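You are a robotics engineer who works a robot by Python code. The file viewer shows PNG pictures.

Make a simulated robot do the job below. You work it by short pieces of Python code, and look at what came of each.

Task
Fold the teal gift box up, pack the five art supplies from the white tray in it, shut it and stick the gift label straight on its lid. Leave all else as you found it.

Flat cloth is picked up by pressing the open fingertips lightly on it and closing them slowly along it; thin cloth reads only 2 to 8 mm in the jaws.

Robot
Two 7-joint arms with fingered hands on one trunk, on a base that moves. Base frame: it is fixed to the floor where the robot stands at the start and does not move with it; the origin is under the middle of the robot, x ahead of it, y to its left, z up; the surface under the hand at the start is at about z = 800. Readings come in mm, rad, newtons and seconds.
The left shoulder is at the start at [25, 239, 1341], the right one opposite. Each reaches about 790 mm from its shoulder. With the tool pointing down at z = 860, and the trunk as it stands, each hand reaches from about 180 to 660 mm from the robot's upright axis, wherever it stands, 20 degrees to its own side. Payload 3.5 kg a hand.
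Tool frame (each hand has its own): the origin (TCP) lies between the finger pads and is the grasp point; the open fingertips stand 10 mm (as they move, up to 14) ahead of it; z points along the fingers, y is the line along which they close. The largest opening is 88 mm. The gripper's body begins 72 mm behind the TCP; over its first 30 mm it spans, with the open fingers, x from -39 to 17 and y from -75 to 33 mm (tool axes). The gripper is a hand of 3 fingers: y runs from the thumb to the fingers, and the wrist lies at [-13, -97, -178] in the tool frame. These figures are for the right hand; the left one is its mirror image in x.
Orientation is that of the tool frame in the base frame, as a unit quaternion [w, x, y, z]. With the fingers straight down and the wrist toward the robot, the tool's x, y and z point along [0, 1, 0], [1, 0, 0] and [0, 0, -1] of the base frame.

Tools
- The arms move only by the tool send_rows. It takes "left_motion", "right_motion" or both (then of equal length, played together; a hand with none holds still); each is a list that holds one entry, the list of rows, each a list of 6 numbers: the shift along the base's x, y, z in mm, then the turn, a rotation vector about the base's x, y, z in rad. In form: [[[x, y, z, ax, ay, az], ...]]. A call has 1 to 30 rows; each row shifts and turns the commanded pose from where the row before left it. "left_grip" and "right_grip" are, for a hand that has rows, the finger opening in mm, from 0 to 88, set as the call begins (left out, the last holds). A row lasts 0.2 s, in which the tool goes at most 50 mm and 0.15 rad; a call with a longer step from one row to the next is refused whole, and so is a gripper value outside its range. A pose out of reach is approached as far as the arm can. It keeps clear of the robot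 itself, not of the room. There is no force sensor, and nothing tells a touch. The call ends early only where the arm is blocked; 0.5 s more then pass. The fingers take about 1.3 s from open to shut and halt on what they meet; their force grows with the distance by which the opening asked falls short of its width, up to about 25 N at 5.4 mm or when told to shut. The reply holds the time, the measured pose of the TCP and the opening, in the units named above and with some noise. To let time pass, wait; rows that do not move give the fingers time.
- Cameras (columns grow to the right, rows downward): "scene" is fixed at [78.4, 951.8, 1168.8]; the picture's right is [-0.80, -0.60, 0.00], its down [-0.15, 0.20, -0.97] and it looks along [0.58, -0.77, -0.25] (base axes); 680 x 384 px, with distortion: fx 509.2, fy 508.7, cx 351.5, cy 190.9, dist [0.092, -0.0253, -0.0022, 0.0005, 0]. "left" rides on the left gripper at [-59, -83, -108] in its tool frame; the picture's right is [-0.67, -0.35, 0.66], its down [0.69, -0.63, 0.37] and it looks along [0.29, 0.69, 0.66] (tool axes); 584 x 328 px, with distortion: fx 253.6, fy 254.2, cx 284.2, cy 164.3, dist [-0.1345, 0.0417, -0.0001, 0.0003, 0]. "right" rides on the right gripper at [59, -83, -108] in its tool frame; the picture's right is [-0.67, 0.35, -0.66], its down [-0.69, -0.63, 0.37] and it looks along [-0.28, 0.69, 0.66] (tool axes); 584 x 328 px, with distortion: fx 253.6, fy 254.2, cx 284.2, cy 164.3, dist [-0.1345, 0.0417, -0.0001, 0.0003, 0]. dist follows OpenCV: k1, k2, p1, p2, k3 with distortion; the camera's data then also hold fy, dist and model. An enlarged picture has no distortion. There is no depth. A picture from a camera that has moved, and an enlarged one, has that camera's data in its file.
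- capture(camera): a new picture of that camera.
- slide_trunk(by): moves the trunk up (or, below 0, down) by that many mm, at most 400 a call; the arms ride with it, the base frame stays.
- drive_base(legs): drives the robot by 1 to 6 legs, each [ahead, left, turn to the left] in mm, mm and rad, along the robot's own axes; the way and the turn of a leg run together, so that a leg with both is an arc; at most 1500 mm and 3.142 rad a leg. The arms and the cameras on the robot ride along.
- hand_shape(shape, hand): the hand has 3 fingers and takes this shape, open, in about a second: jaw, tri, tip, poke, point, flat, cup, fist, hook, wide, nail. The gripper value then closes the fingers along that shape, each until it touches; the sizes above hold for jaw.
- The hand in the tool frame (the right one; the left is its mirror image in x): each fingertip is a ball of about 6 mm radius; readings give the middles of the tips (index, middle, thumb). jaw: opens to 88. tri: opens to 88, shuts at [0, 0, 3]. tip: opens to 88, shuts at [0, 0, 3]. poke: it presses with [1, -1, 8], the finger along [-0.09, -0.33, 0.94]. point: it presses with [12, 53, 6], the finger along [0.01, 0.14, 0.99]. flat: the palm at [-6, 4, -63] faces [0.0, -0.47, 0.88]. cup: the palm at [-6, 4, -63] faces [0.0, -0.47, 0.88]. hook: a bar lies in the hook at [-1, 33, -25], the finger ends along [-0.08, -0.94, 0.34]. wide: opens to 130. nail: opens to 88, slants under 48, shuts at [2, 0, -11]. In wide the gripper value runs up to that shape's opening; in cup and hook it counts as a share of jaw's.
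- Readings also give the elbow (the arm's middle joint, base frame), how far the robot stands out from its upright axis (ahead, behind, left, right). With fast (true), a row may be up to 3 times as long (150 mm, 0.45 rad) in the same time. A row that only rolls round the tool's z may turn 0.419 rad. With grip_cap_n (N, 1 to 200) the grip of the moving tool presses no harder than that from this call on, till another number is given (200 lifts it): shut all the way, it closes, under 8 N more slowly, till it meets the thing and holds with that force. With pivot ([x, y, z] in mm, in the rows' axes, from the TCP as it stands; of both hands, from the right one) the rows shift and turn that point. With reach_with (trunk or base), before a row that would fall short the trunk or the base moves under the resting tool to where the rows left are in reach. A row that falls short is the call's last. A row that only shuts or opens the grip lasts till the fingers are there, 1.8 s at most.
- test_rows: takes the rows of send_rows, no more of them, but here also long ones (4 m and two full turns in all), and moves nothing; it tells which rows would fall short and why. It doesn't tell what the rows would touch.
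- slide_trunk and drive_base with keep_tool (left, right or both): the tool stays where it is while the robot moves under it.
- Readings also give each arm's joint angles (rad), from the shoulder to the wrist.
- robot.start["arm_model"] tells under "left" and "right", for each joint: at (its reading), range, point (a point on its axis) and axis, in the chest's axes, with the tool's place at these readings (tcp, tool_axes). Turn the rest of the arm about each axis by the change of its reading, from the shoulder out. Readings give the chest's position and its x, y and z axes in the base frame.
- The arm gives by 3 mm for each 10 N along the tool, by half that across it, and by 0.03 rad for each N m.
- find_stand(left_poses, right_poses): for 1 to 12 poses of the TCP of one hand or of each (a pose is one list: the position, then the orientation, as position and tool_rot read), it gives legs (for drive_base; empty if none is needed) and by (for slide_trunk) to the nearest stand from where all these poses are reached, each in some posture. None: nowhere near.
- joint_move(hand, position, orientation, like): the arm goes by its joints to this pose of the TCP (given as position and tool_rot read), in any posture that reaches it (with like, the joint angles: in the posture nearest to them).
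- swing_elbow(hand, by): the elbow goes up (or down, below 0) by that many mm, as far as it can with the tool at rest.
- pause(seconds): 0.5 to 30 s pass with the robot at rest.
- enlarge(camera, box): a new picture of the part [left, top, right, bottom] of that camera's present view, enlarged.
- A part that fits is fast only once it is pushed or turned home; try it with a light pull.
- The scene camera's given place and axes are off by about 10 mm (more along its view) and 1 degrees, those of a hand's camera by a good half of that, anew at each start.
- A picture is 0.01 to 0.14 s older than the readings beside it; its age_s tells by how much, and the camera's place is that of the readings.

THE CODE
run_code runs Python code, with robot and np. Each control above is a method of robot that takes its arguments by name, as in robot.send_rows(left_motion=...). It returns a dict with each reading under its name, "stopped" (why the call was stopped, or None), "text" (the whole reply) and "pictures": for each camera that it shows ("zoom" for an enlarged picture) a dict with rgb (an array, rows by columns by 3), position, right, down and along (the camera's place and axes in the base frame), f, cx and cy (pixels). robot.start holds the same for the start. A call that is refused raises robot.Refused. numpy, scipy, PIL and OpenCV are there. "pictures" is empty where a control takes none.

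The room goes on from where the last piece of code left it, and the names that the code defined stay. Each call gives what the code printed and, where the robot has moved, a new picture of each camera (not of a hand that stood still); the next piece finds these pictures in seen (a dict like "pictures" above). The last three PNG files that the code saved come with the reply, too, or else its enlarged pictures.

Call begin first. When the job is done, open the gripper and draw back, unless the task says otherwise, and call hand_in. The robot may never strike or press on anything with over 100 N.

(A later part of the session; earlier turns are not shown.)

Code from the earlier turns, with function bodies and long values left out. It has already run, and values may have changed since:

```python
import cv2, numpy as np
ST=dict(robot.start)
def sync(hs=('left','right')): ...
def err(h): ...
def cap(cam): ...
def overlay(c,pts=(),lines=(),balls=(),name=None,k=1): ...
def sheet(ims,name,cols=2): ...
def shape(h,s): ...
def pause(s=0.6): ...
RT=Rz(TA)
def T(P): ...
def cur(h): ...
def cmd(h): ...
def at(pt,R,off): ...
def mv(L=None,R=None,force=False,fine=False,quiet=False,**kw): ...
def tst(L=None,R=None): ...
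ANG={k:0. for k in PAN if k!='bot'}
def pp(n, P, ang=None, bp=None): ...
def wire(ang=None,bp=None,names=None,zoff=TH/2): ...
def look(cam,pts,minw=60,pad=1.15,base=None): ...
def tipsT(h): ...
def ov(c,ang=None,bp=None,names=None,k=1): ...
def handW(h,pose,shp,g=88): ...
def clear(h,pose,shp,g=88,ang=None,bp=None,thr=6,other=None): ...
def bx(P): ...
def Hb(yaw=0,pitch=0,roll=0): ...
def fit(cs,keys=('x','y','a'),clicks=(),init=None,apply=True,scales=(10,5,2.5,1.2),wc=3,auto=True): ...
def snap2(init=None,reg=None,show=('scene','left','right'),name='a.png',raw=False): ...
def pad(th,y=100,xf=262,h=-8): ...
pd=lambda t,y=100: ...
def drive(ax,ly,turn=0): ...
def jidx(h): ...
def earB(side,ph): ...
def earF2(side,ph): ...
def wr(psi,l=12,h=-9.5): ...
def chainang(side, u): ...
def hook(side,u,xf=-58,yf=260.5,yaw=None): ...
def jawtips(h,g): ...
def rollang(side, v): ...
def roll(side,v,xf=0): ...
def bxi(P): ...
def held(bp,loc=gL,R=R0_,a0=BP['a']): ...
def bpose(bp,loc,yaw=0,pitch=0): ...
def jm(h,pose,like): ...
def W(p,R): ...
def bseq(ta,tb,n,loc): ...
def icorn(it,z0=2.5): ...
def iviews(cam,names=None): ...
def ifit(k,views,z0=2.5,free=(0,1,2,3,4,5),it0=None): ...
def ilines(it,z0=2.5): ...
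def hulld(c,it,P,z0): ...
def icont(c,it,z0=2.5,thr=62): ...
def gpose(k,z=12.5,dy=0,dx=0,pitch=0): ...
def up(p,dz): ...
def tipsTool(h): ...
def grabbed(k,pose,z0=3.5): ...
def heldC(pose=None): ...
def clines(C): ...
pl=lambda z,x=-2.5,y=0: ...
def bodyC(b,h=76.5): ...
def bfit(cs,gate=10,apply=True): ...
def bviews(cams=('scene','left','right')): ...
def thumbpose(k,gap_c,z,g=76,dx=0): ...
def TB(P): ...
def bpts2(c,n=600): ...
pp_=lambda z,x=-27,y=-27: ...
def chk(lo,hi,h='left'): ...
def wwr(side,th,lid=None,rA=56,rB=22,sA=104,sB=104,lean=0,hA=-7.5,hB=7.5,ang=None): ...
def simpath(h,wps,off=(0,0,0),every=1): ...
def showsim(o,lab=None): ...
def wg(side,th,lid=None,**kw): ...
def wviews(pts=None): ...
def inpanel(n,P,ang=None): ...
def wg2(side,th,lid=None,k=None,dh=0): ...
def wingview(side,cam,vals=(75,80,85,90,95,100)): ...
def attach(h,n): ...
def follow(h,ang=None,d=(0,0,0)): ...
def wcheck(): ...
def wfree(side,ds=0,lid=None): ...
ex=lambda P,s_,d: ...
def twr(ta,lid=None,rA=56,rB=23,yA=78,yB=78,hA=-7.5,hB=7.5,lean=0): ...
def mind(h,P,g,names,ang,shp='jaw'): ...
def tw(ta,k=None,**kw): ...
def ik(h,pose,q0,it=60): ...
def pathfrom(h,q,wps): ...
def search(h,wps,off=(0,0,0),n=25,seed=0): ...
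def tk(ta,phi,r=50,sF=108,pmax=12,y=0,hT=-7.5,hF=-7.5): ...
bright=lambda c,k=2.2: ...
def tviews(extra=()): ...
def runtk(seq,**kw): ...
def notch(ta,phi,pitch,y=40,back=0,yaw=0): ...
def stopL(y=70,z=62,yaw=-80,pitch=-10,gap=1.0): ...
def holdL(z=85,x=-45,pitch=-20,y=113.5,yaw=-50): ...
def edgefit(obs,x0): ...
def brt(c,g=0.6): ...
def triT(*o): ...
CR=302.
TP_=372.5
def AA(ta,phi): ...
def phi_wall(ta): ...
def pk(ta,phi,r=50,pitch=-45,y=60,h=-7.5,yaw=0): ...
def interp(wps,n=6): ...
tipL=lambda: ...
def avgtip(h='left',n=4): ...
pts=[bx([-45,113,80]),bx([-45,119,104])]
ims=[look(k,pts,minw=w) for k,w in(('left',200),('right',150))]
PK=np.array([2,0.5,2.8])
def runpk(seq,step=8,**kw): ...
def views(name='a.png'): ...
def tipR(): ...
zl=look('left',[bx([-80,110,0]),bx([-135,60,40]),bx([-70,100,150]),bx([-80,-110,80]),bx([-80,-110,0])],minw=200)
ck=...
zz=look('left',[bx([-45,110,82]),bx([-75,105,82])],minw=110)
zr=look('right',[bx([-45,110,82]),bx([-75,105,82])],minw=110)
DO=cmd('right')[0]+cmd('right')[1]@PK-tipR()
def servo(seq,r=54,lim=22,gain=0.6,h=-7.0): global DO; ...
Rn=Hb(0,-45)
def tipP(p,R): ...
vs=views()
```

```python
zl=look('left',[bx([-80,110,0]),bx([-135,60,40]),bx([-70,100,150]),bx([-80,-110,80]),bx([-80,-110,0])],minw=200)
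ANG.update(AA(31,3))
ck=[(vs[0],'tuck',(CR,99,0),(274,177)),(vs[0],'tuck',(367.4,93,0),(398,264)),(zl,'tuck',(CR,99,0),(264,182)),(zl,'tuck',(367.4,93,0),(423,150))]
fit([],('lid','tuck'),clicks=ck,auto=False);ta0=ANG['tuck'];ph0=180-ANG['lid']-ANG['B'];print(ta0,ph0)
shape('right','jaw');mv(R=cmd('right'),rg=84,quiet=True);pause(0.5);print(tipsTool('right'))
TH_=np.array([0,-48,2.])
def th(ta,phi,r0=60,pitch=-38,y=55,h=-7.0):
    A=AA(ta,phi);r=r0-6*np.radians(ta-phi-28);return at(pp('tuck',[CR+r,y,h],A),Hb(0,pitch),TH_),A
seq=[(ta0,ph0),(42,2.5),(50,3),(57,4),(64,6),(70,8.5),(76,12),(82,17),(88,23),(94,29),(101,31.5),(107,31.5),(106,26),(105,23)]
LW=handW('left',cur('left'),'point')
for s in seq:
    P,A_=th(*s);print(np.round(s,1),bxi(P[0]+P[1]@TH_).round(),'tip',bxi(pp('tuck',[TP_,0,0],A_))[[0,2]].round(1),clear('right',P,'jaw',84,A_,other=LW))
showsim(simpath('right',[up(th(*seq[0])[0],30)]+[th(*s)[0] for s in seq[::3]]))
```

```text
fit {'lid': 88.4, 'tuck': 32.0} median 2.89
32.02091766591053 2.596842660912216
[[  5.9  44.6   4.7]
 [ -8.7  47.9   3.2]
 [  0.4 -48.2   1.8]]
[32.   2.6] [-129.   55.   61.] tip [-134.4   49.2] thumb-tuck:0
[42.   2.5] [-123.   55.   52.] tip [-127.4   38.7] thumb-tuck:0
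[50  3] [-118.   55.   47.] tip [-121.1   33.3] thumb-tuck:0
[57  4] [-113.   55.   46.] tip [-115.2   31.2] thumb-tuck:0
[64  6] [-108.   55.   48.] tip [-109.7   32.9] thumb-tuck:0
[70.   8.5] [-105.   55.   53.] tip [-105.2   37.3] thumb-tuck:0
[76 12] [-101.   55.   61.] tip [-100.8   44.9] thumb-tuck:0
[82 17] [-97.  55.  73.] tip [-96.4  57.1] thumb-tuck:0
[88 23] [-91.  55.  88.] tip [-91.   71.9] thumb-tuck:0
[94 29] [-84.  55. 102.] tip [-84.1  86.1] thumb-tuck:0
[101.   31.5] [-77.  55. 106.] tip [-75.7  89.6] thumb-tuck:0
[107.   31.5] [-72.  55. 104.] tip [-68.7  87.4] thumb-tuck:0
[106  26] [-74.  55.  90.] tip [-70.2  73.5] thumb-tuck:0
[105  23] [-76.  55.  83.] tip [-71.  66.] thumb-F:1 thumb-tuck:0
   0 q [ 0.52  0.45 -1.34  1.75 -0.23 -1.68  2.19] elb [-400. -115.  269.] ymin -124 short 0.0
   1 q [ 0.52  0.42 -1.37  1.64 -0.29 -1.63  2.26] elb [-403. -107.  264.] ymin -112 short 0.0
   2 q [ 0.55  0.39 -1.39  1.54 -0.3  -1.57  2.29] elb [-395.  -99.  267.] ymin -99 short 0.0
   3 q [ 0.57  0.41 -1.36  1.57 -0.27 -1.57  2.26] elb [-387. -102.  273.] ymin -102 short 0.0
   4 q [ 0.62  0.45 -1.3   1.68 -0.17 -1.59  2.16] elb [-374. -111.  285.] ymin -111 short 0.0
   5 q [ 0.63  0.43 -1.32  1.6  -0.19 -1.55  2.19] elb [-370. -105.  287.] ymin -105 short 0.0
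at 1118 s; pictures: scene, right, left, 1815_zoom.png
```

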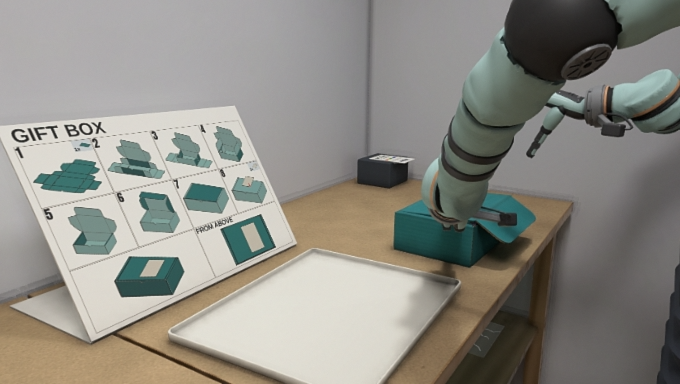

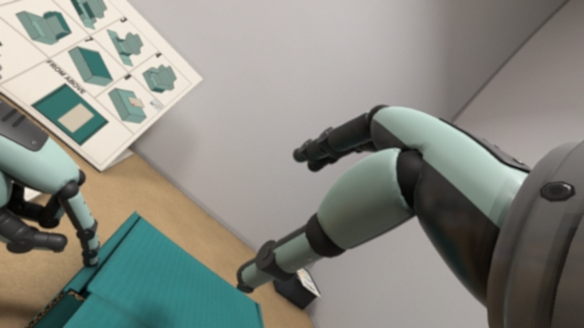

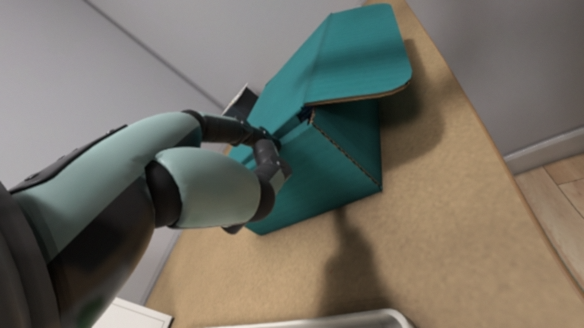

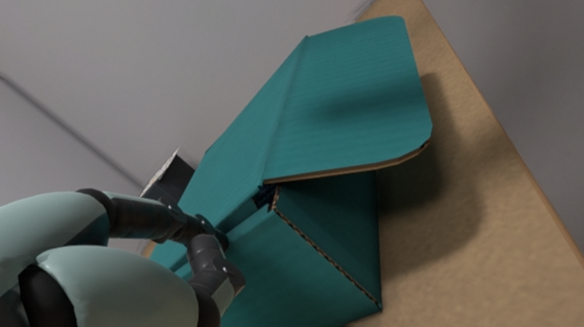

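```python
def thR(): return np.array(tipsT('right'))[2]
DO=np.zeros(3)
def servo(seq,r0=60,lim=18,gain=0.6,**kw):
    global DO
    for ta,ph in seq:
        P,A=th(ta,ph,r0=r0,**kw);tg=P[0]+P[1]@TH_
        mv(R=(P[0]+DO,P[1]),step=5,astep=0.05,quiet=True)
        e=tg-thR();e[1]=0;DO=DO+gain*e;DO[1]=0
        if np.linalg.norm(DO)>lim: DO*=lim/np.linalg.norm(DO)
        print((ta,ph),'miss',e.round(1),'DO',DO.round(1),'tip',tipsTool('right')[2].round(1),'arm',(err('right')[0]@RT).round(1),'L',tipL().round(0))
        ANG.update(A)
        if np.linalg.norm(e)>9: print('halt');break
def views(name='a.png'):
    pts=[bx([-80,110,0]),bx([-135,60,40]),bx([-70,100,150]),bx([-80,-110,80]),bx([-80,-110,0])]
    ims=[look('scene',pts,minw=160),look('left',pts,minw=200),cap('right')]
    b=T(np.array(tipsT('right'))[2:])
    sheet([overlay(brt(c,.75),lines=wire(names=['lid','tuck','F']),balls=b) for c in ims]+[brt(ims[1],.75)],name);return ims
P=th(32,2.6)[0];mv(R=[up(P,60),up(P,5)],step=20,quiet=True)
servo([(35,2.6),(42,2.5),(50,3),(57,4),(64,6)]);vs=views()
```

```text
(35, 2.6) miss [3.2 0.  1.5] DO [1.9 0.  0.9] tip [ -0.7 -49.4   2.3] arm [-2.3 -1.2 -0.4] L [-45. 116.  80.]
(42, 2.5) miss [2.3 0.  0.3] DO [3.3 0.  1.1] tip [ -0.9 -49.9   0.7] arm [-1.9 -2.1 -1.1] L [-45. 116.  80.]
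(50, 3) miss [ 0.6  0.  -0.2] DO [3.6 0.  1. ] tip [ -0.9 -49.9   0.7] arm [-1.4 -2.1 -0.9] L [-44. 116.  80.]
(57, 4) miss [1.1 0.  0.2] DO [4.3 0.  1.1] tip [ -0.1 -49.5   2. ] arm [-3.4 -1.2 -0.4] L [-44. 116.  80.]
(64, 6) miss [-1.1  0.  -0.3] DO [3.6 0.  0.9] tip [ -0.1 -49.5   2. ] arm [-1.8 -1.2 -0. ] L [-44. 116.  80.]
at 1124 s; pictures: scene, right, a.png
```

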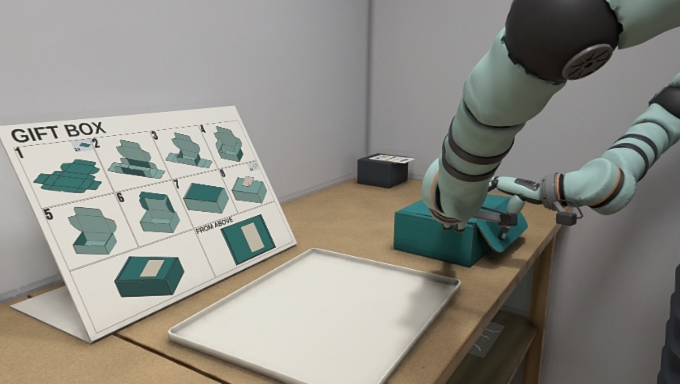

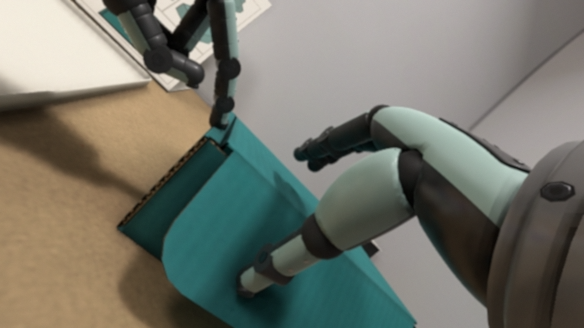

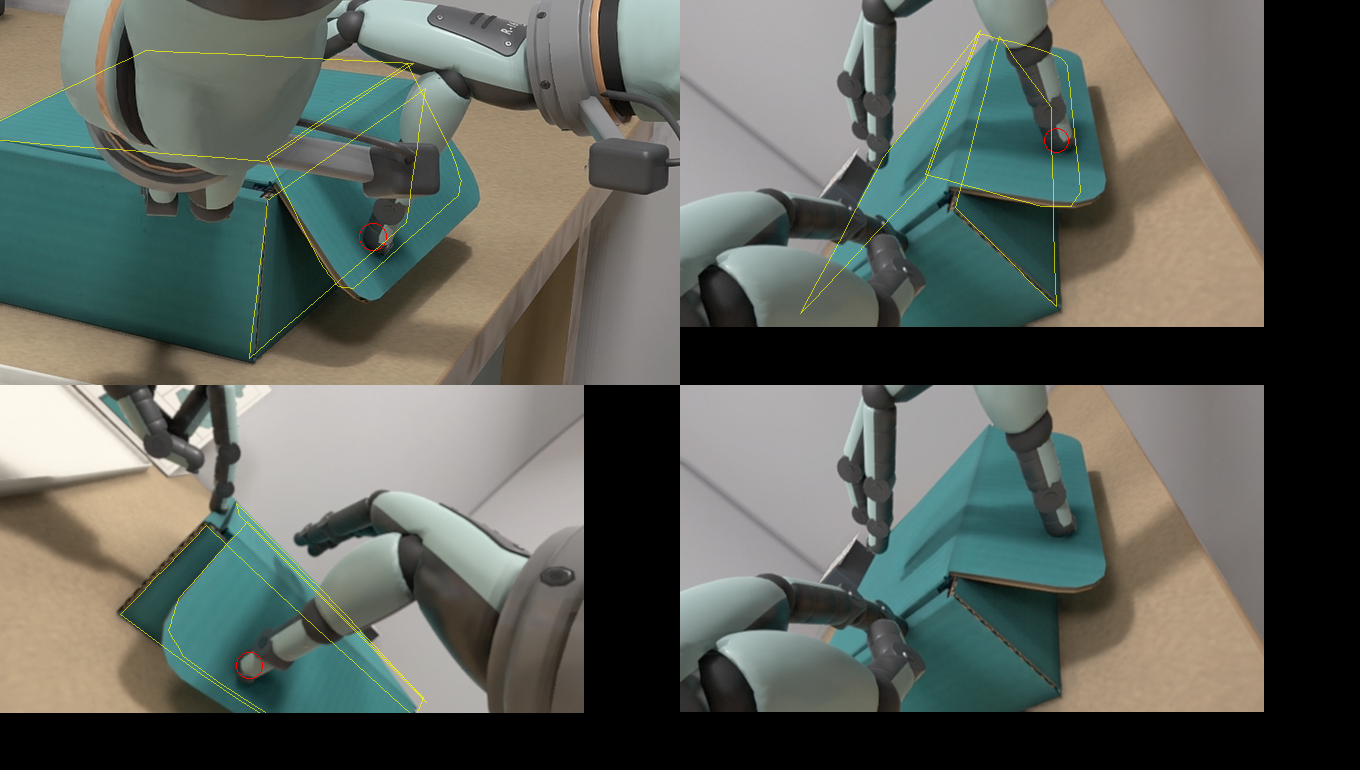

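```python
R_=Hb(0,-38)
mv(R=[at(bx(p),R_,TH_) for p in([-118,55,54],[-128,55,70],[-140,55,90])],step=6)
pause(0.5)
ANG.update(AA(32,2.6));vs=views()
def un(ta,phi,g=30,pitch=-70,y=45,r=61,h=8.5):
    A=AA(ta,phi);return at(pp('tuck',[CR+r,y,h],A),Hb(0,pitch),jawtips('right',g)[1]),A
for s in[(32,2.6),(28,10),(26,20),(26,30)]:
    P,A_=un(*s);print(s,bxi(P[0]).round(),clear('right',P,'jaw',30,A_,other=LW,thr=8))
P=un(32,2.6)[0];pre=(P[0]+[-35,0,-3],P[1])
showsim(simpath('right',[(pre[0]+[0,0,50],pre[1]),pre,P,un(26,25)[0]]))
```

```text
right [-159.9  162.5  120.7] err [-1.2 -1.  -0.4] [-0.1  0.1 -0.1] w 83.9 elb [-406. -117.  264.]
(32, 2.6) [-117.   45.   67.] thumb-tuck:-6
(28, 10) [-121.   45.   97.] thumb-tuck:-3
(26, 20) [-119.   45.  134.] thumb-tuck:-1
(26, 30) [-109.   45.  168.] thumb-tuck:1
   0 q [ 0.34  0.34 -1.49  1.41 -0.86 -1.97  2.68] elb [-459.  -93.  235.] ymin -117 short 0.0
   1 q [ 0.31  0.22 -1.47  1.11 -0.91 -1.95  2.86] elb [-471.  -59.  225.] ymin -78 short 0.0
   2 q [ 0.37  0.2  -1.46  1.04 -0.89 -1.89  2.87] elb [-451.  -51.  231.] ymin -56 short 0.0
   3 q [ 0.44  0.39 -1.46  1.52 -0.79 -1.92  2.58] elb [-429. -104.  251.] ymin -104 short 0.0
at 1127 s; pictures: scene, right, a.png
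```

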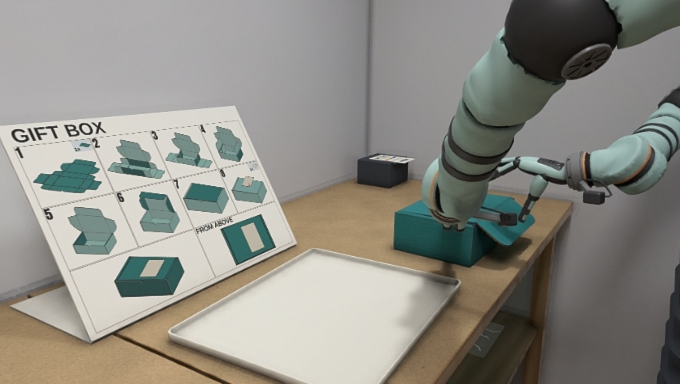

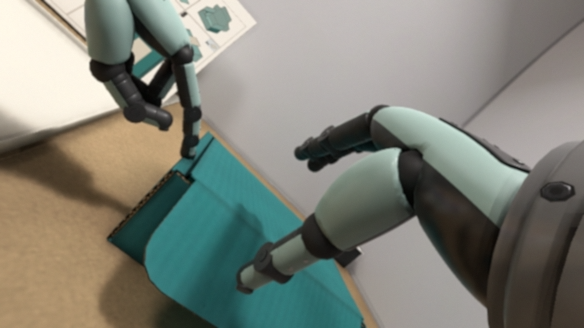

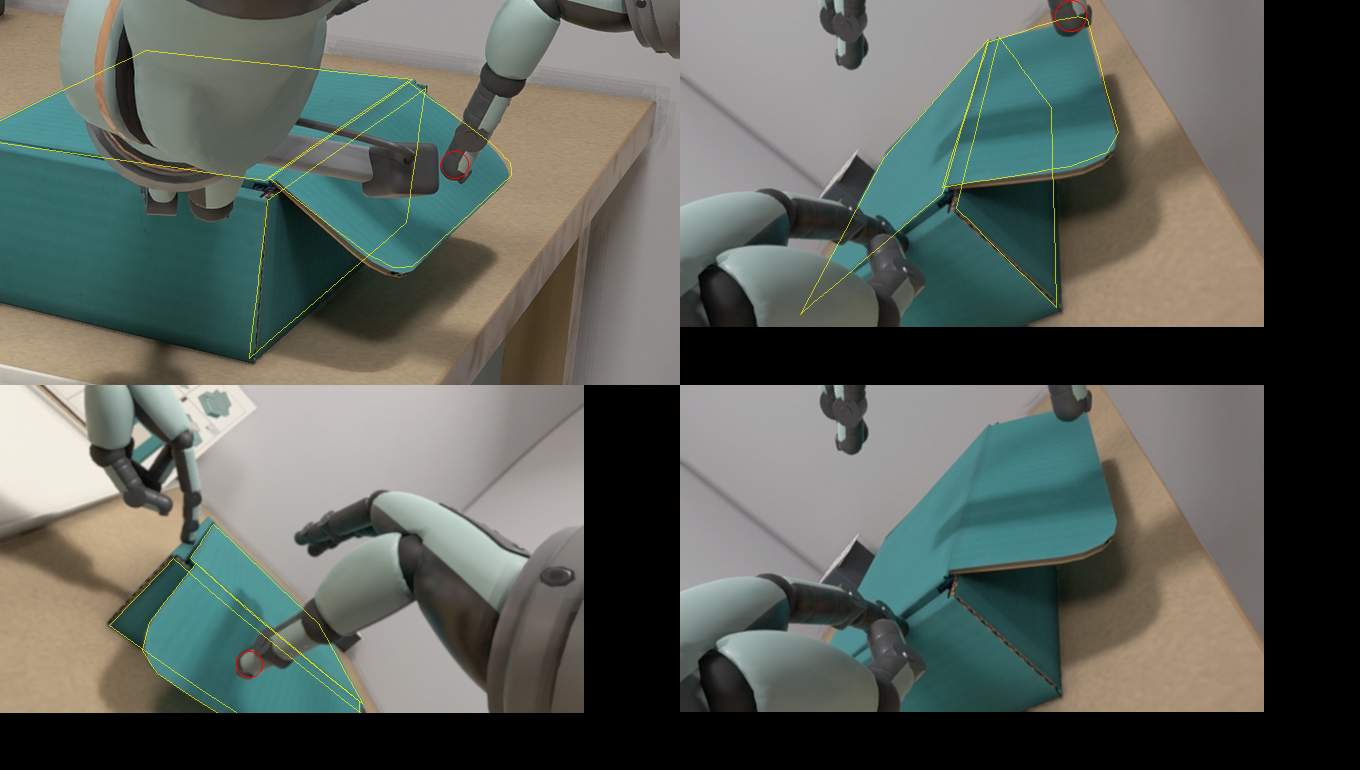

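```python
def un(ta,phi,g=36,pitch=-66,y=45,dz=-7):
    A=AA(ta,phi);t=jawtips('right',g)[1];return at(pp('tuck',[TP_,y,0],A),Hb(0,pitch),[0,t[1]+7,t[2]+dz-2]),A
ANG.update(AA(35,1.8))
P=un(35,1.8)[0];P=(P[0]+[0,0,-5],P[1]);pre=(P[0]+[-28,0,0],P[1])
wl=[cur('right'),(pre[0]+[0,0,45],pre[1]),pre,P]
print([clear('right',w,'jaw',36,thr=5,other=LW) for w in interp(wl,4)])
mv(R=wl[1],quiet=True);mv(R=wl[2:],rg=36,step=8,fine=True)
print(tipsTool('right'),ST['right_joint angles'])
pts=[pp('tuck',[TP_,45,0])]
ims=[look(k,pts,minw=w) for k,w in(('scene',90),('left',130),('right',200))]
sheet([overlay(brt(c,.75),lines=wire(names=['tuck']),balls=T(np.array(tipsT('right')))) for c in ims],'a.png')
```

```text
['', '', '', '', '', '', '', '', '', '', '', 'index-tuck:2 middle-tuck:2']
t: 1130.4
left_position: [430.6, 205.6, 861.4]
left_tool_rot: [0.176, 0.946, 0.267, 0.046]
left_gripper_width: 0.0
left_shape: point
left_fingertips: [[-12.2, 52.7, 0.9], [7.9, -6.5, -48.2], [-14.3, 25.5, -22.7]]
left_joint angles: [1.023, 0.654, -1.733, 1.283, 0.571, 0.234, 0.534]
left_elbow: [204.8, 486.9, 1188.3]
right_position: [347.4, 76.6, 859.0]
right_tool_rot: [0.373, 0.575, 0.611, 0.396]
right_gripper_width: 34.0
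right_shape: jaw
right_fingertips: [[5.3, 24.1, 2.9], [-8.6, 23.9, 3.9], [0.3, -22.8, 2.2]]
right_joint angles: [0.328, 0.25, -1.496, 1.173, -0.843, -1.908, 2.806]
right_elbow: [112.3, -169.5, 1028.3]
right hand out of reach, approached as far as the arm can: row 6 (row 6: the arm would meet the robot's body; short by 8.0 mm and 0.0 rad)
right joints allow a turn about the tool's z of: [0.0, -3.491]
trunk travel left (down, up): [-385.0, 70.0]
robot x, y, heading: [-33.3, 102.6, 0.104]
stands out: [492.0, 257.0, 436.0, 346.0]
chest position: [-55.9, 98.4, 1311.1]
chest axes: [[0.9943, 0.1058, -0.0149], [-0.1058, 0.9944, -0.0009], [0.0147, 0.0025, 0.9999]]
Traceback (most recent call last):
  File "code251", line 8, in <module>
    mv(R=wl[1],quiet=True);mv(R=wl[2:],rg=36,step=8,fine=True)
                           ~~^^^^^^^^^^^^^^^^^^^^^^^^^^^^^^^^^
  File "code22", line 37, in mv
    if max(np.linalg.norm(err(h)[0]) for h in hs)>12: print(r['text']);raise RuntimeError('fell short')
                                                                       ^^^^^^^^^^^^^^^^^^^^^^^^^^^^^^^^
RuntimeError: fell short
at 1130 s; pictures: scene, right
```

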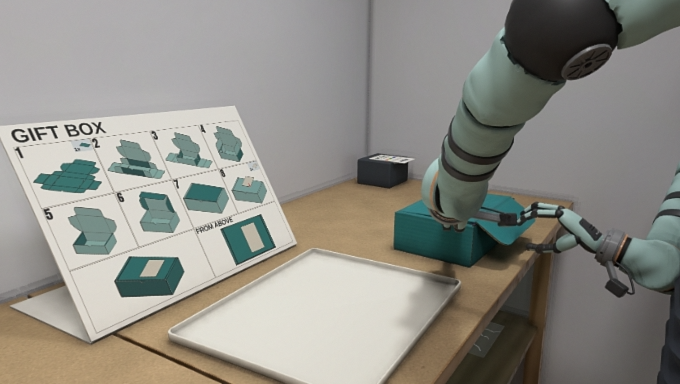

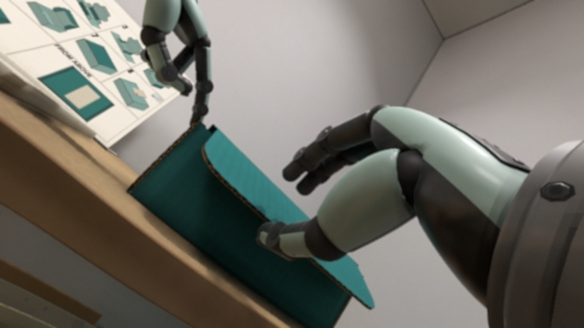

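```python
sync('right');print(bxi(thR()),bxi(pp('tuck',[TP_,0,0])))
P=un(35,1.8,y=0,pitch=-64)[0];P=(P[0]+[0,0,-5],P[1]);pre=(P[0]+[-20,0,0],P[1])
print(bxi(pre[0]+pre[1]@jawtips('right',36)[1]))
tst(R=[pre,P,un(30,10,y=0,pitch=-68)[0],un(28,20,y=0,pitch=-72)[0],un(28,30,y=0,pitch=-75)[0]])
```

```text
[-155.17    41.953   36.787] [-132.1     -0.      43.113]
[-147.065   -0.768   27.876]
pred right elbow end [-429. -140.  264.] min y -140.0 min z 232.0 q [ 0.44  0.52 -1.46  1.6  -0.84 -1.95  2.65] short 0.0 
every row is in reach
right fingertips at the last pose, as now bent (base frame): [[395.0, 44.0, 992.0], [396.0, 30.0, 992.0], [381.0, 38.0, 947.0]]
at 1130 s; pictures: scene
```

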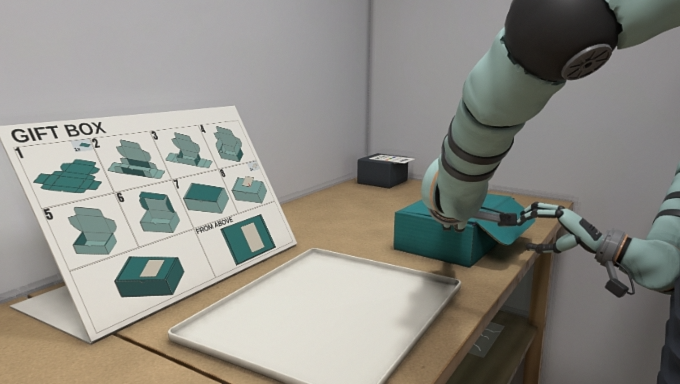

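```python
YY=18
P=un(35,1.8,y=YY,pitch=-64)[0];P=(P[0]+[-1,0,-4],P[1]);pre=(P[0]+[-19,0,0],P[1])
tst(R=[pre,P])
mv(R=[pre,P],step=8,fine=True)
print(tipsTool('right'),ST['right_joint angles'])
def zv(pts,name='a.png'):
    ims=[look(k,pts,minw=w) for k,w in(('scene',130),('left',170),('right',260))]
    sheet([overlay(brt(c,.75),lines=wire(names=['tuck','lid','F']),balls=T(np.array(tipsT('right')))) for c in ims]+[cap('left')],name);return ims
vs=zv([pp('tuck',[TP_-20,YY+20,0])])
```

```text
pred right elbow end [-448.  -81.  236.] min y -86.0 min z 231.0 q [ 0.37  0.3  -1.49  1.16 -0.81 -1.83  2.82] short 0.0 
every row is in reach
right fingertips at the last pose, as now bent (base frame): [[391.0, 62.0, 872.0], [392.0, 48.0, 872.0], [369.0, 55.0, 830.0]]
right [-175.9  126.1   52.6] err [ 0.2 -1.   1.3] [0.2 0.3 0.1] w 36.0 elb [-448.  -85.  234.]
[[  5.3  24.1   2.9]
 [ -9.8  22.4   3.4]
 [ -0.5 -24.5   2.1]] [0.368, 0.309, -1.473, 1.18, -0.826, -1.817, 2.806]
at 1133 s; pictures: scene, right, a.png
```

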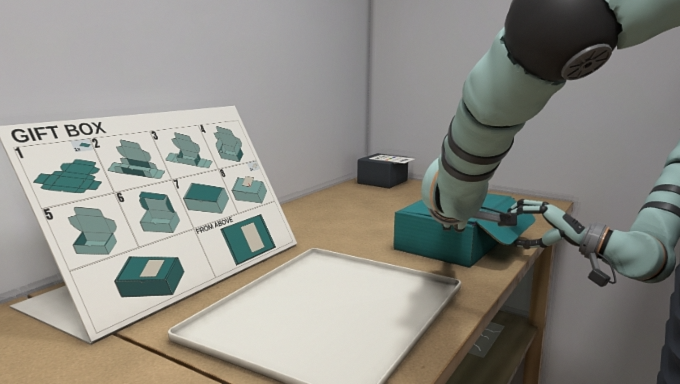

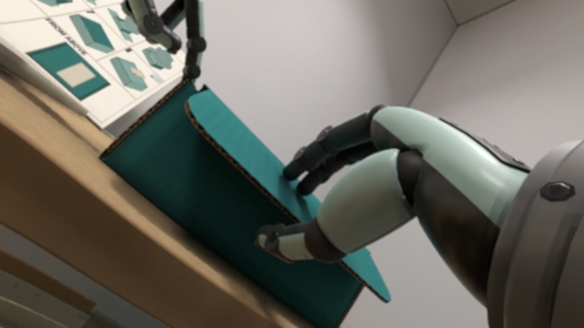

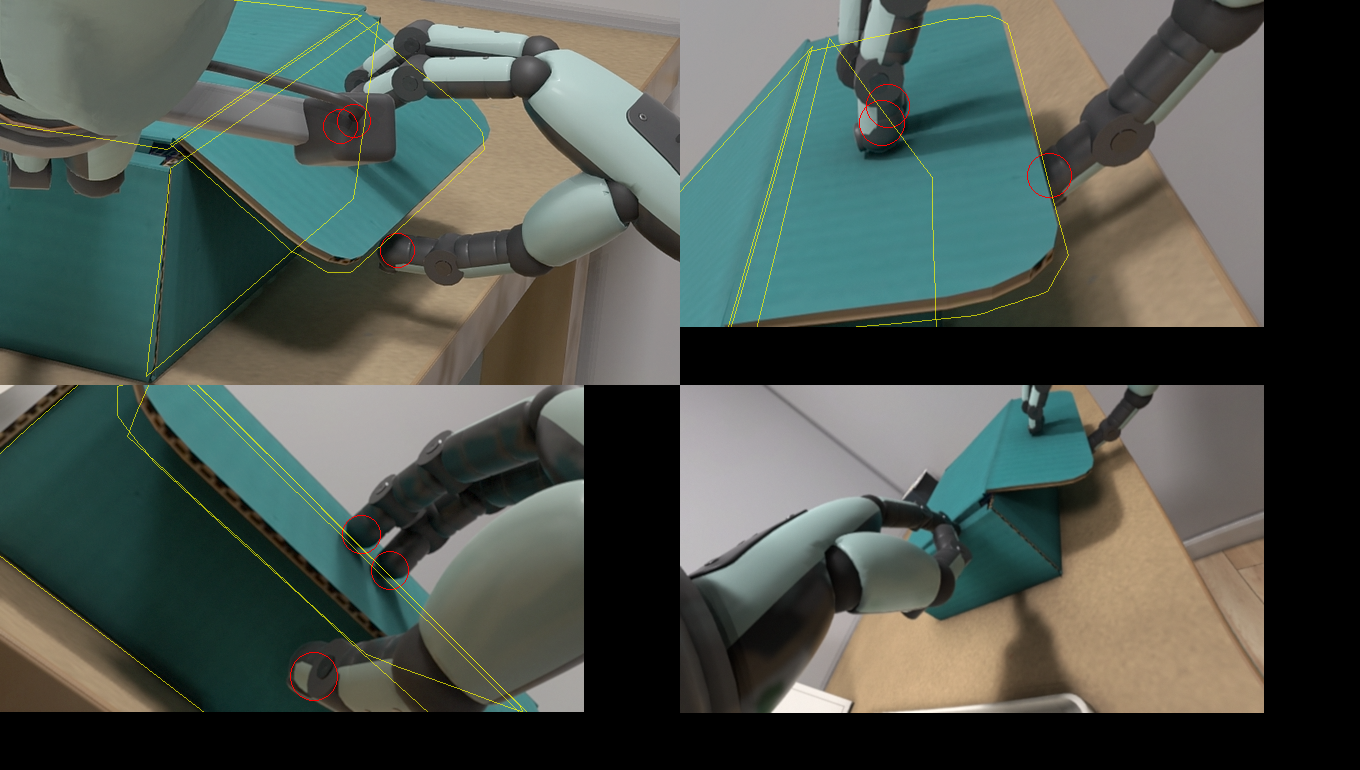

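```python
seq=[(32,3,-66),(28,7,-69),(27,12,-72),(27,18,-75),(27,25,-75)]
wl=[un(a,b,y=YY,pitch=c,dz=-8)[0] for a,b,c in seq];tst(R=wl)
mv(R=wl,step=6,astep=0.04);ANG.update(AA(27,25))
vs=zv([pp('tuck',[TP_-20,YY+20,0]),pp('tuck',[CR,99,0])])
```

```text
pred right elbow end [-434. -119.  253.] min y -119.0 min z 237.0 q [ 0.42  0.44 -1.46  1.51 -0.87 -1.95  2.67] short 0.0 
every row is in reach
right fingertips at the last pose, as now bent (base frame): [[389.0, 60.0, 976.0], [389.0, 46.0, 975.0], [375.0, 54.0, 930.0]]
right [-175.1  126.8  151.9] err [-0.9 -0.2 -0.6] [0.2 0.2 0.1] w 35.5 elb [-432. -120.  254.]
at 1137 s; pictures: scene, right, a.png
```

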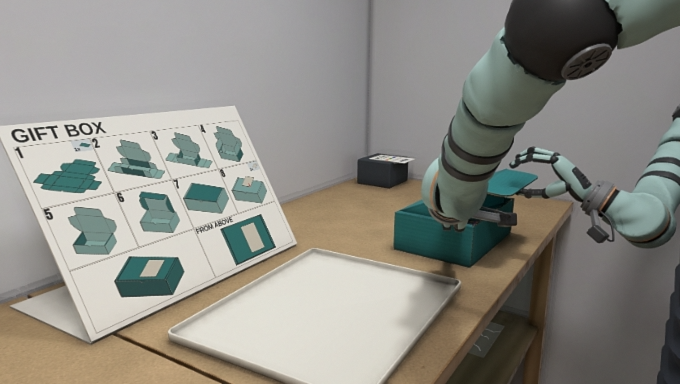

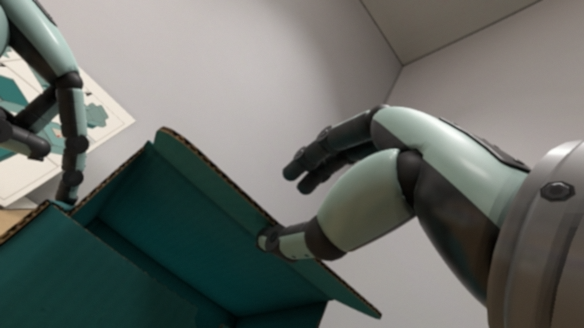

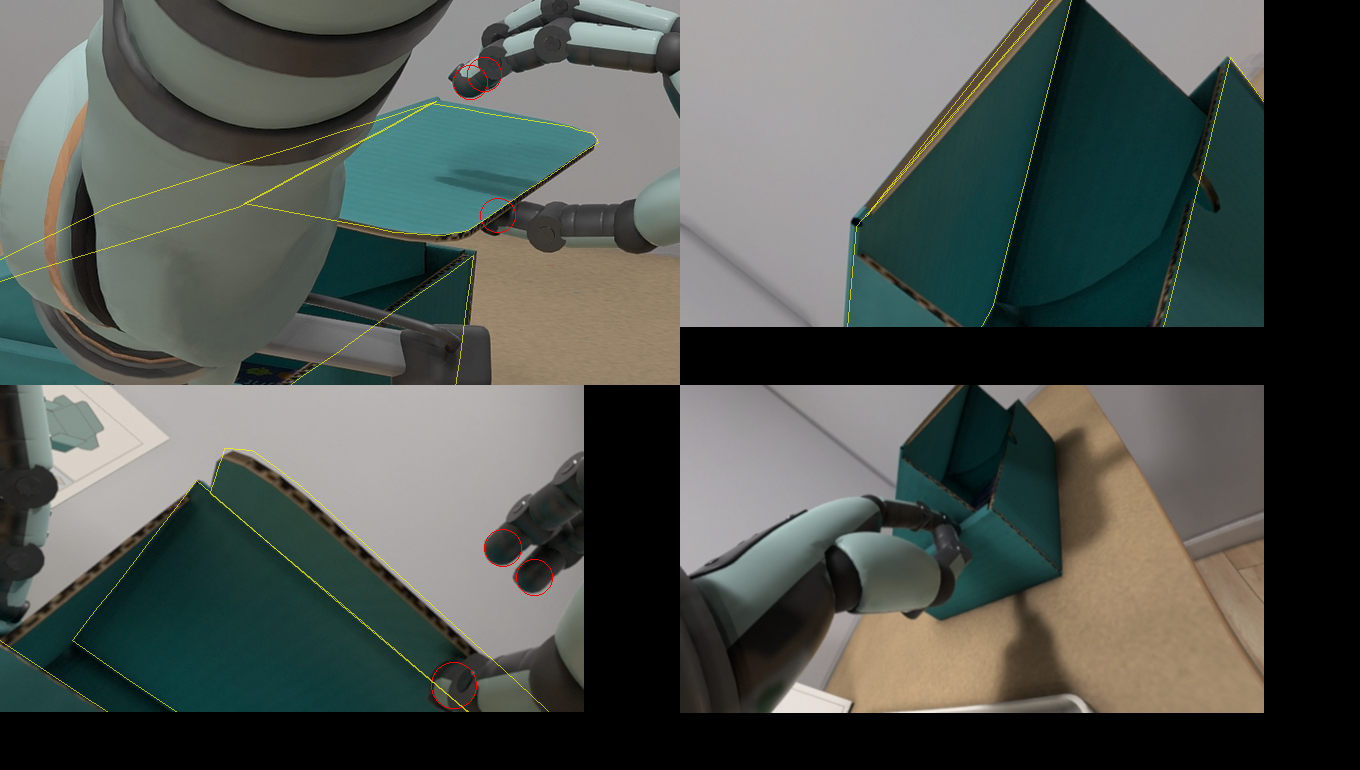

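```python
YY=18
for g,ta,ph,pi in[(26,29,27,-78),(16,30,29,-80),(7,31,31,-82)]:
    mv(R=un(ta,ph,g=g,y=YY,pitch=pi,dz=-9)[0],rg=g,step=6,astep=0.04,quiet=True)
def pn(ta,phi,pitch,r=60.5,y=18):
    A=AA(ta,phi);return at(pp('tuck',[CR+r,y,0],A),Hb(0,pitch),[0,0,3]),A
mv(R=pn(32,32,-84)[0],step=4,astep=0.04,quiet=True)
mv(R=cmd('right'),rg=0,grip_cap_n=12);pause(0.5);ANG.update(AA(32,32))
print(ST['right_gripper_width'],tipsTool('right'))
arc=[(40,34,-86),(50,36,-90),(60,38,-94),(70,39,-98),(78,40,-102)]
tst(R=[pn(*s)[0] for s in arc])
for s in arc: P,A_=pn(*s);print(s,bxi(P[0]).round(),clear('right',P,'jaw',3,A_,other=LW,thr=8))
vs=zv([pp('tuck',[TP_-20,YY+20,0]),pp('tuck',[CR,99,0])])
```

```text
right [-170.2  127.4  156.9] err [ 0.3  0.4 -0.2] [-0.1  0.1  0. ] w 6.8 elb [-433. -103.  248.]
5.7 [[ 5.4  6.7  1.9]
 [-9.7  8.1  3. ]
 [ 1.3 -2.8  0.7]]
pred right elbow end [-445.  -45.  232.] min y -95.0 min z 225.0 q [ 0.39  0.19 -1.45  0.59 -0.98 -2.23  3.  ] short 90.9 FLAG
right hand would fall short: row 4, 5 (row 4: joint 7 at its end (1 is at the shoulder); short by 9.0 mm and 0.07 rad; another posture of the arm reaches the last pose; with reach_with the robot looks for a place from which the rows are in reach)
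right fingertips at the last pose, as now bent (base frame): [[409.0, 61.0, 945.0], [411.0, 46.0, 946.0], [410.0, 57.0, 935.0]]
(40, 34, -86) [-111.   18.  155.] index-tuck:-0 middle-tuck:-0 thumb-tuck:1
(50, 36, -90) [-106.   18.  151.] index-tuck:-0 middle-tuck:-0 thumb-tuck:1
(60, 38, -94) [-100.   18.  147.] index-tuck:-0 middle-tuck:-0 thumb-tuck:1
(70, 39, -98) [-94.  18. 140.] index-tuck:-1 middle-tuck:-1 thumb-tuck:-0
(78, 40, -102) [-89.  18. 136.] index-tuck:-1 middle-tuck:-1 thumb-tuck:-1
at 1141 s; pictures: scene, right, a.png
```

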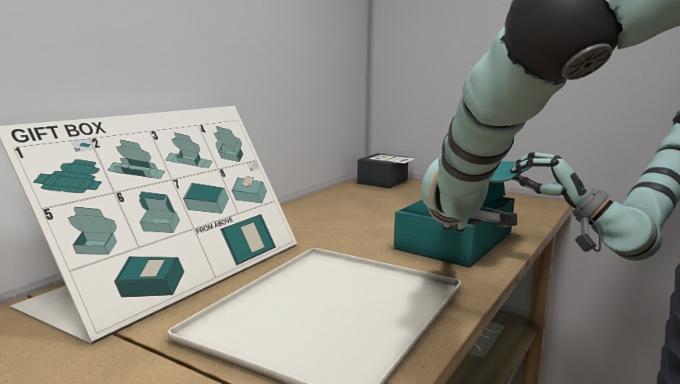

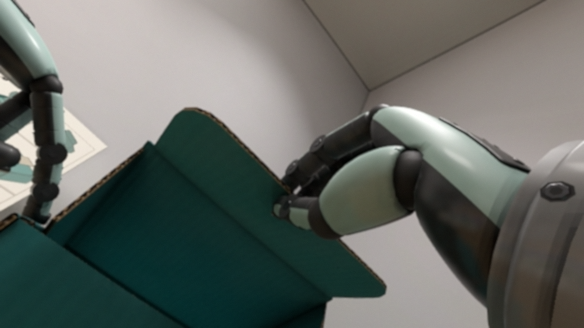

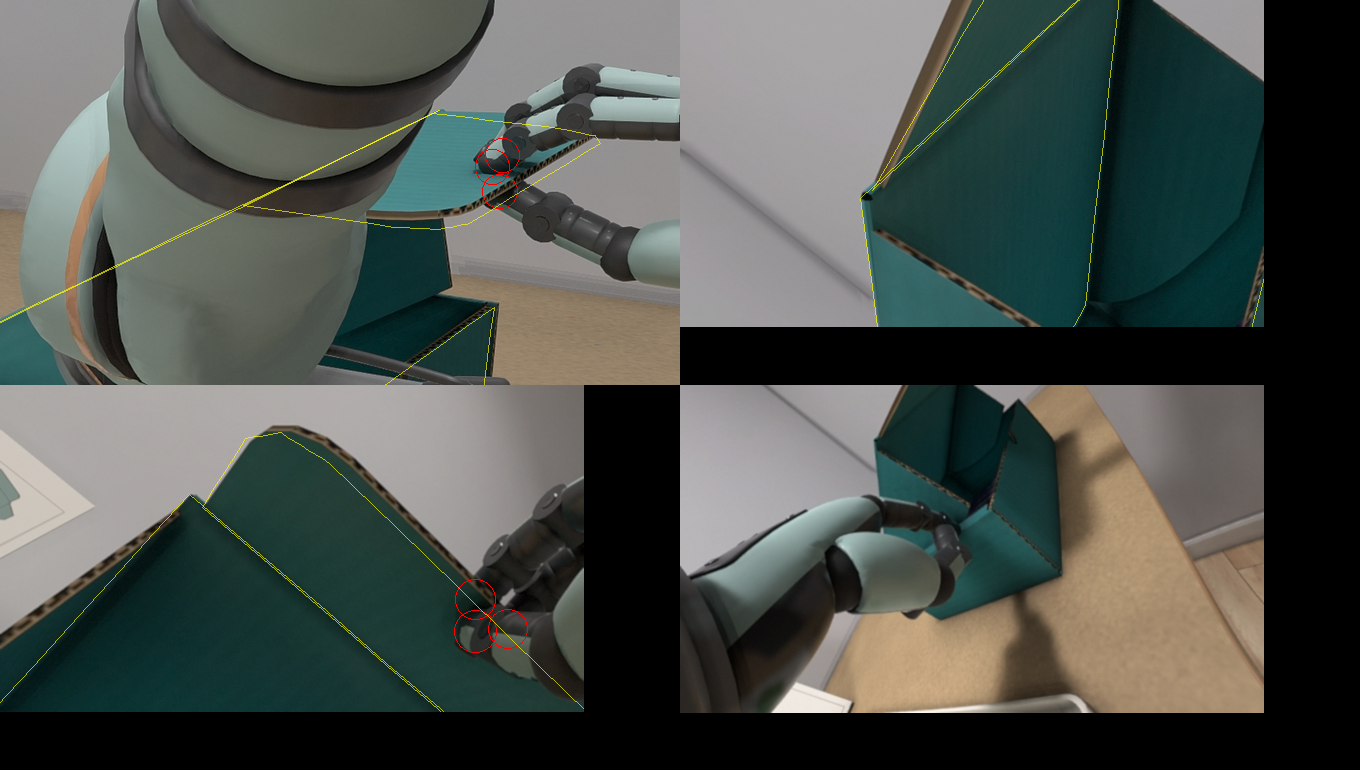

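```python
def pn(ta,phi,pitch,r=61.5,y=18):
    A=AA(ta,phi);return at(pp('tuck',[CR+r,y,0],A),Hb(0,pitch),[0,2,2]),A
arc=[(38,34,-86),(48,36,-88),(60,38,-90)]
tst(R=[pn(*s)[0] for s in arc+[(70,39,-90),(80,40,-90)]])
mv(R=[pn(*s)[0] for s in arc],step=4,astep=0.03);ANG.update(AA(60,38))
print(ST['right_gripper_width'],tipsTool('right'),tipL())
vs=zv([pp('tuck',[TP_-20,YY+20,0]),pp('tuck',[CR,99,0])])
```

```text
pred right elbow end [-460.  -48.  227.] min y -95.0 min z 227.0 q [ 0.31  0.18 -1.12  0.95 -1.39 -1.9   3.  ] short 0.4 
every row is in reach
right fingertips at the last pose, as now bent (base frame): [[412.0, 62.0, 941.0], [414.0, 47.0, 942.0], [411.0, 58.0, 931.0]]
right [-158.7  126.2  145.6] err [-1.6 -0.2  1. ] [ 0.  -0.2  0.1] w 6.3 elb [-433.  -73.  242.]
6.3 [[ 5.7  7.9  2.4]
 [-9.3  7.7  3.4]
 [ 1.3 -2.8  0.7]] [-43.86  115.429  80.942]
at 1143 s; pictures: scene, right, left, a.png
```

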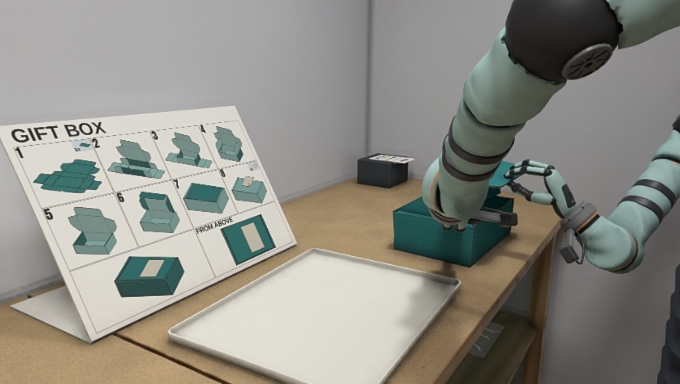

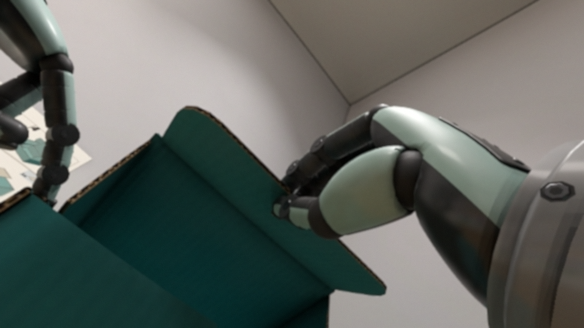

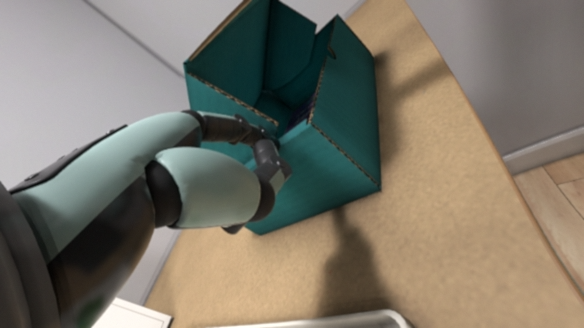

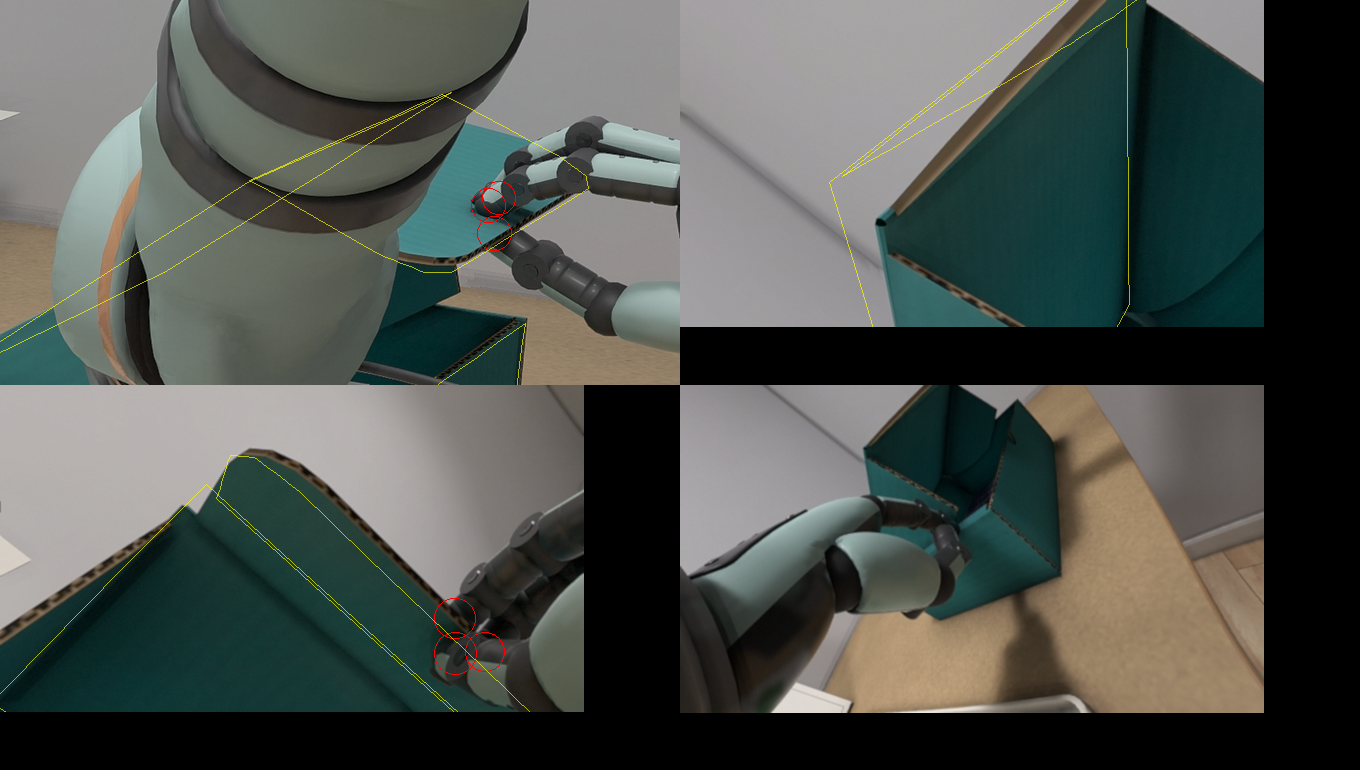

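```python
def backv():
    return look('scene',[bx([77,116,0]),bx([90,116,90]),bx([30,116,90])],minw=70)
b1=backv()
mv(R=[pn(*s)[0] for s in [(48,36,-88),(38,34,-86),(30,32.5,-84)]],step=4,astep=0.03);ANG.update(AA(30,32.5))
b2=backv()
N_=['B','SL','lid','wL']
sheet([brt(b1),ov(brt(b1),names=N_),brt(b2),ov(brt(b2),names=N_)],'a.png')
```

```text
right [-169.1  125.7  158.4] err [ 0.9 -1.2 -0.4] [-0.1  0.2  0.1] w 6.0 elb [-430. -107.  249.]
at 1145 s; pictures: scene, right, left, a.png
```

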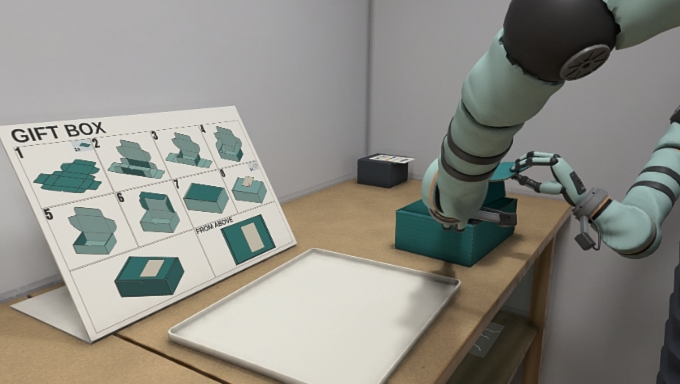

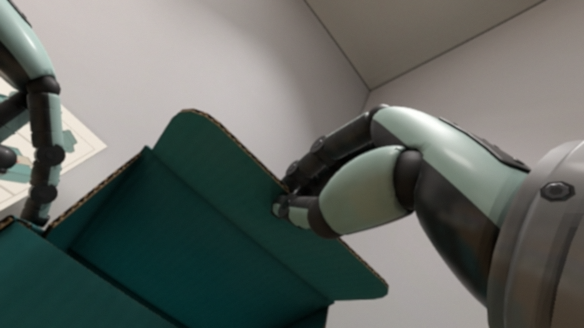

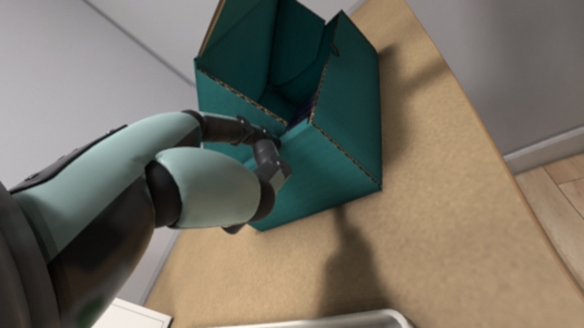

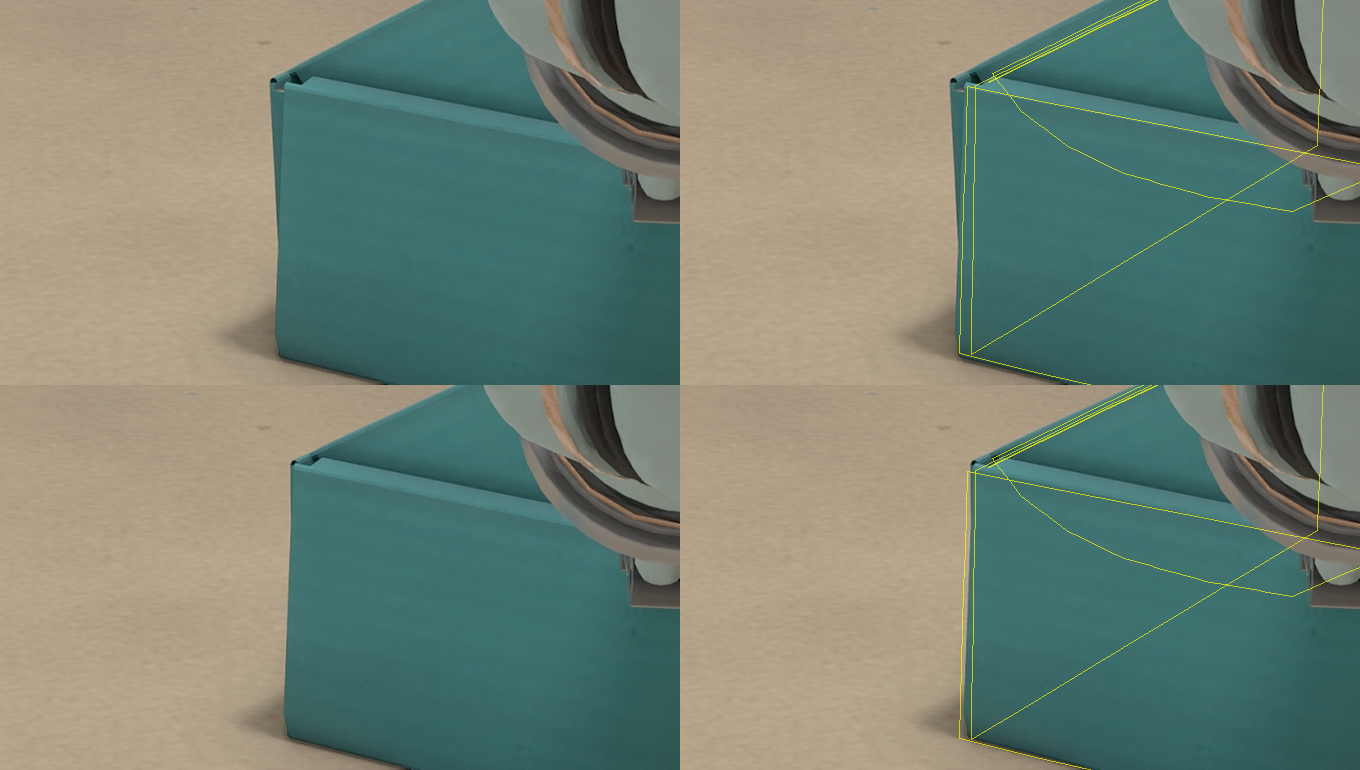

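```python
c_=cmd('right')
mv(R=c_,rg=30,grip_cap_n=200,quiet=True);pause(0.5)
mv(R=[(c_[0]+[-28,-5,3],c_[1]),(c_[0]+[-30,-5,45],Hb(0,-70))],step=8)
cl=cap('left');cr=cap('right')
zs=look('scene',[bx([77,116,0]),bx([-80,-116,0]),bx([-130,-100,170]),bx([-80,116,0])],minw=70)
zl=look('left',[bx([-80,110,0]),bx([-70,100,170]),bx([-80,-110,80]),bx([-80,-110,0])],minw=200)
N_=['F','lid','tuck','SL','wL']
sheet([brt(zs),ov(brt(zs),names=N_),brt(zl),ov(brt(zl),names=N_),brt(cr),ov(brt(cr),names=N_)],'a.png')
```

```text
right [-201.3  120.1  206. ] err [-1.3 -1.8  2.2] [0.1 0.2 0.2] w 28.6 elb [-429. -158.  267.]
at 1149 s; pictures: scene, right, a.png
```

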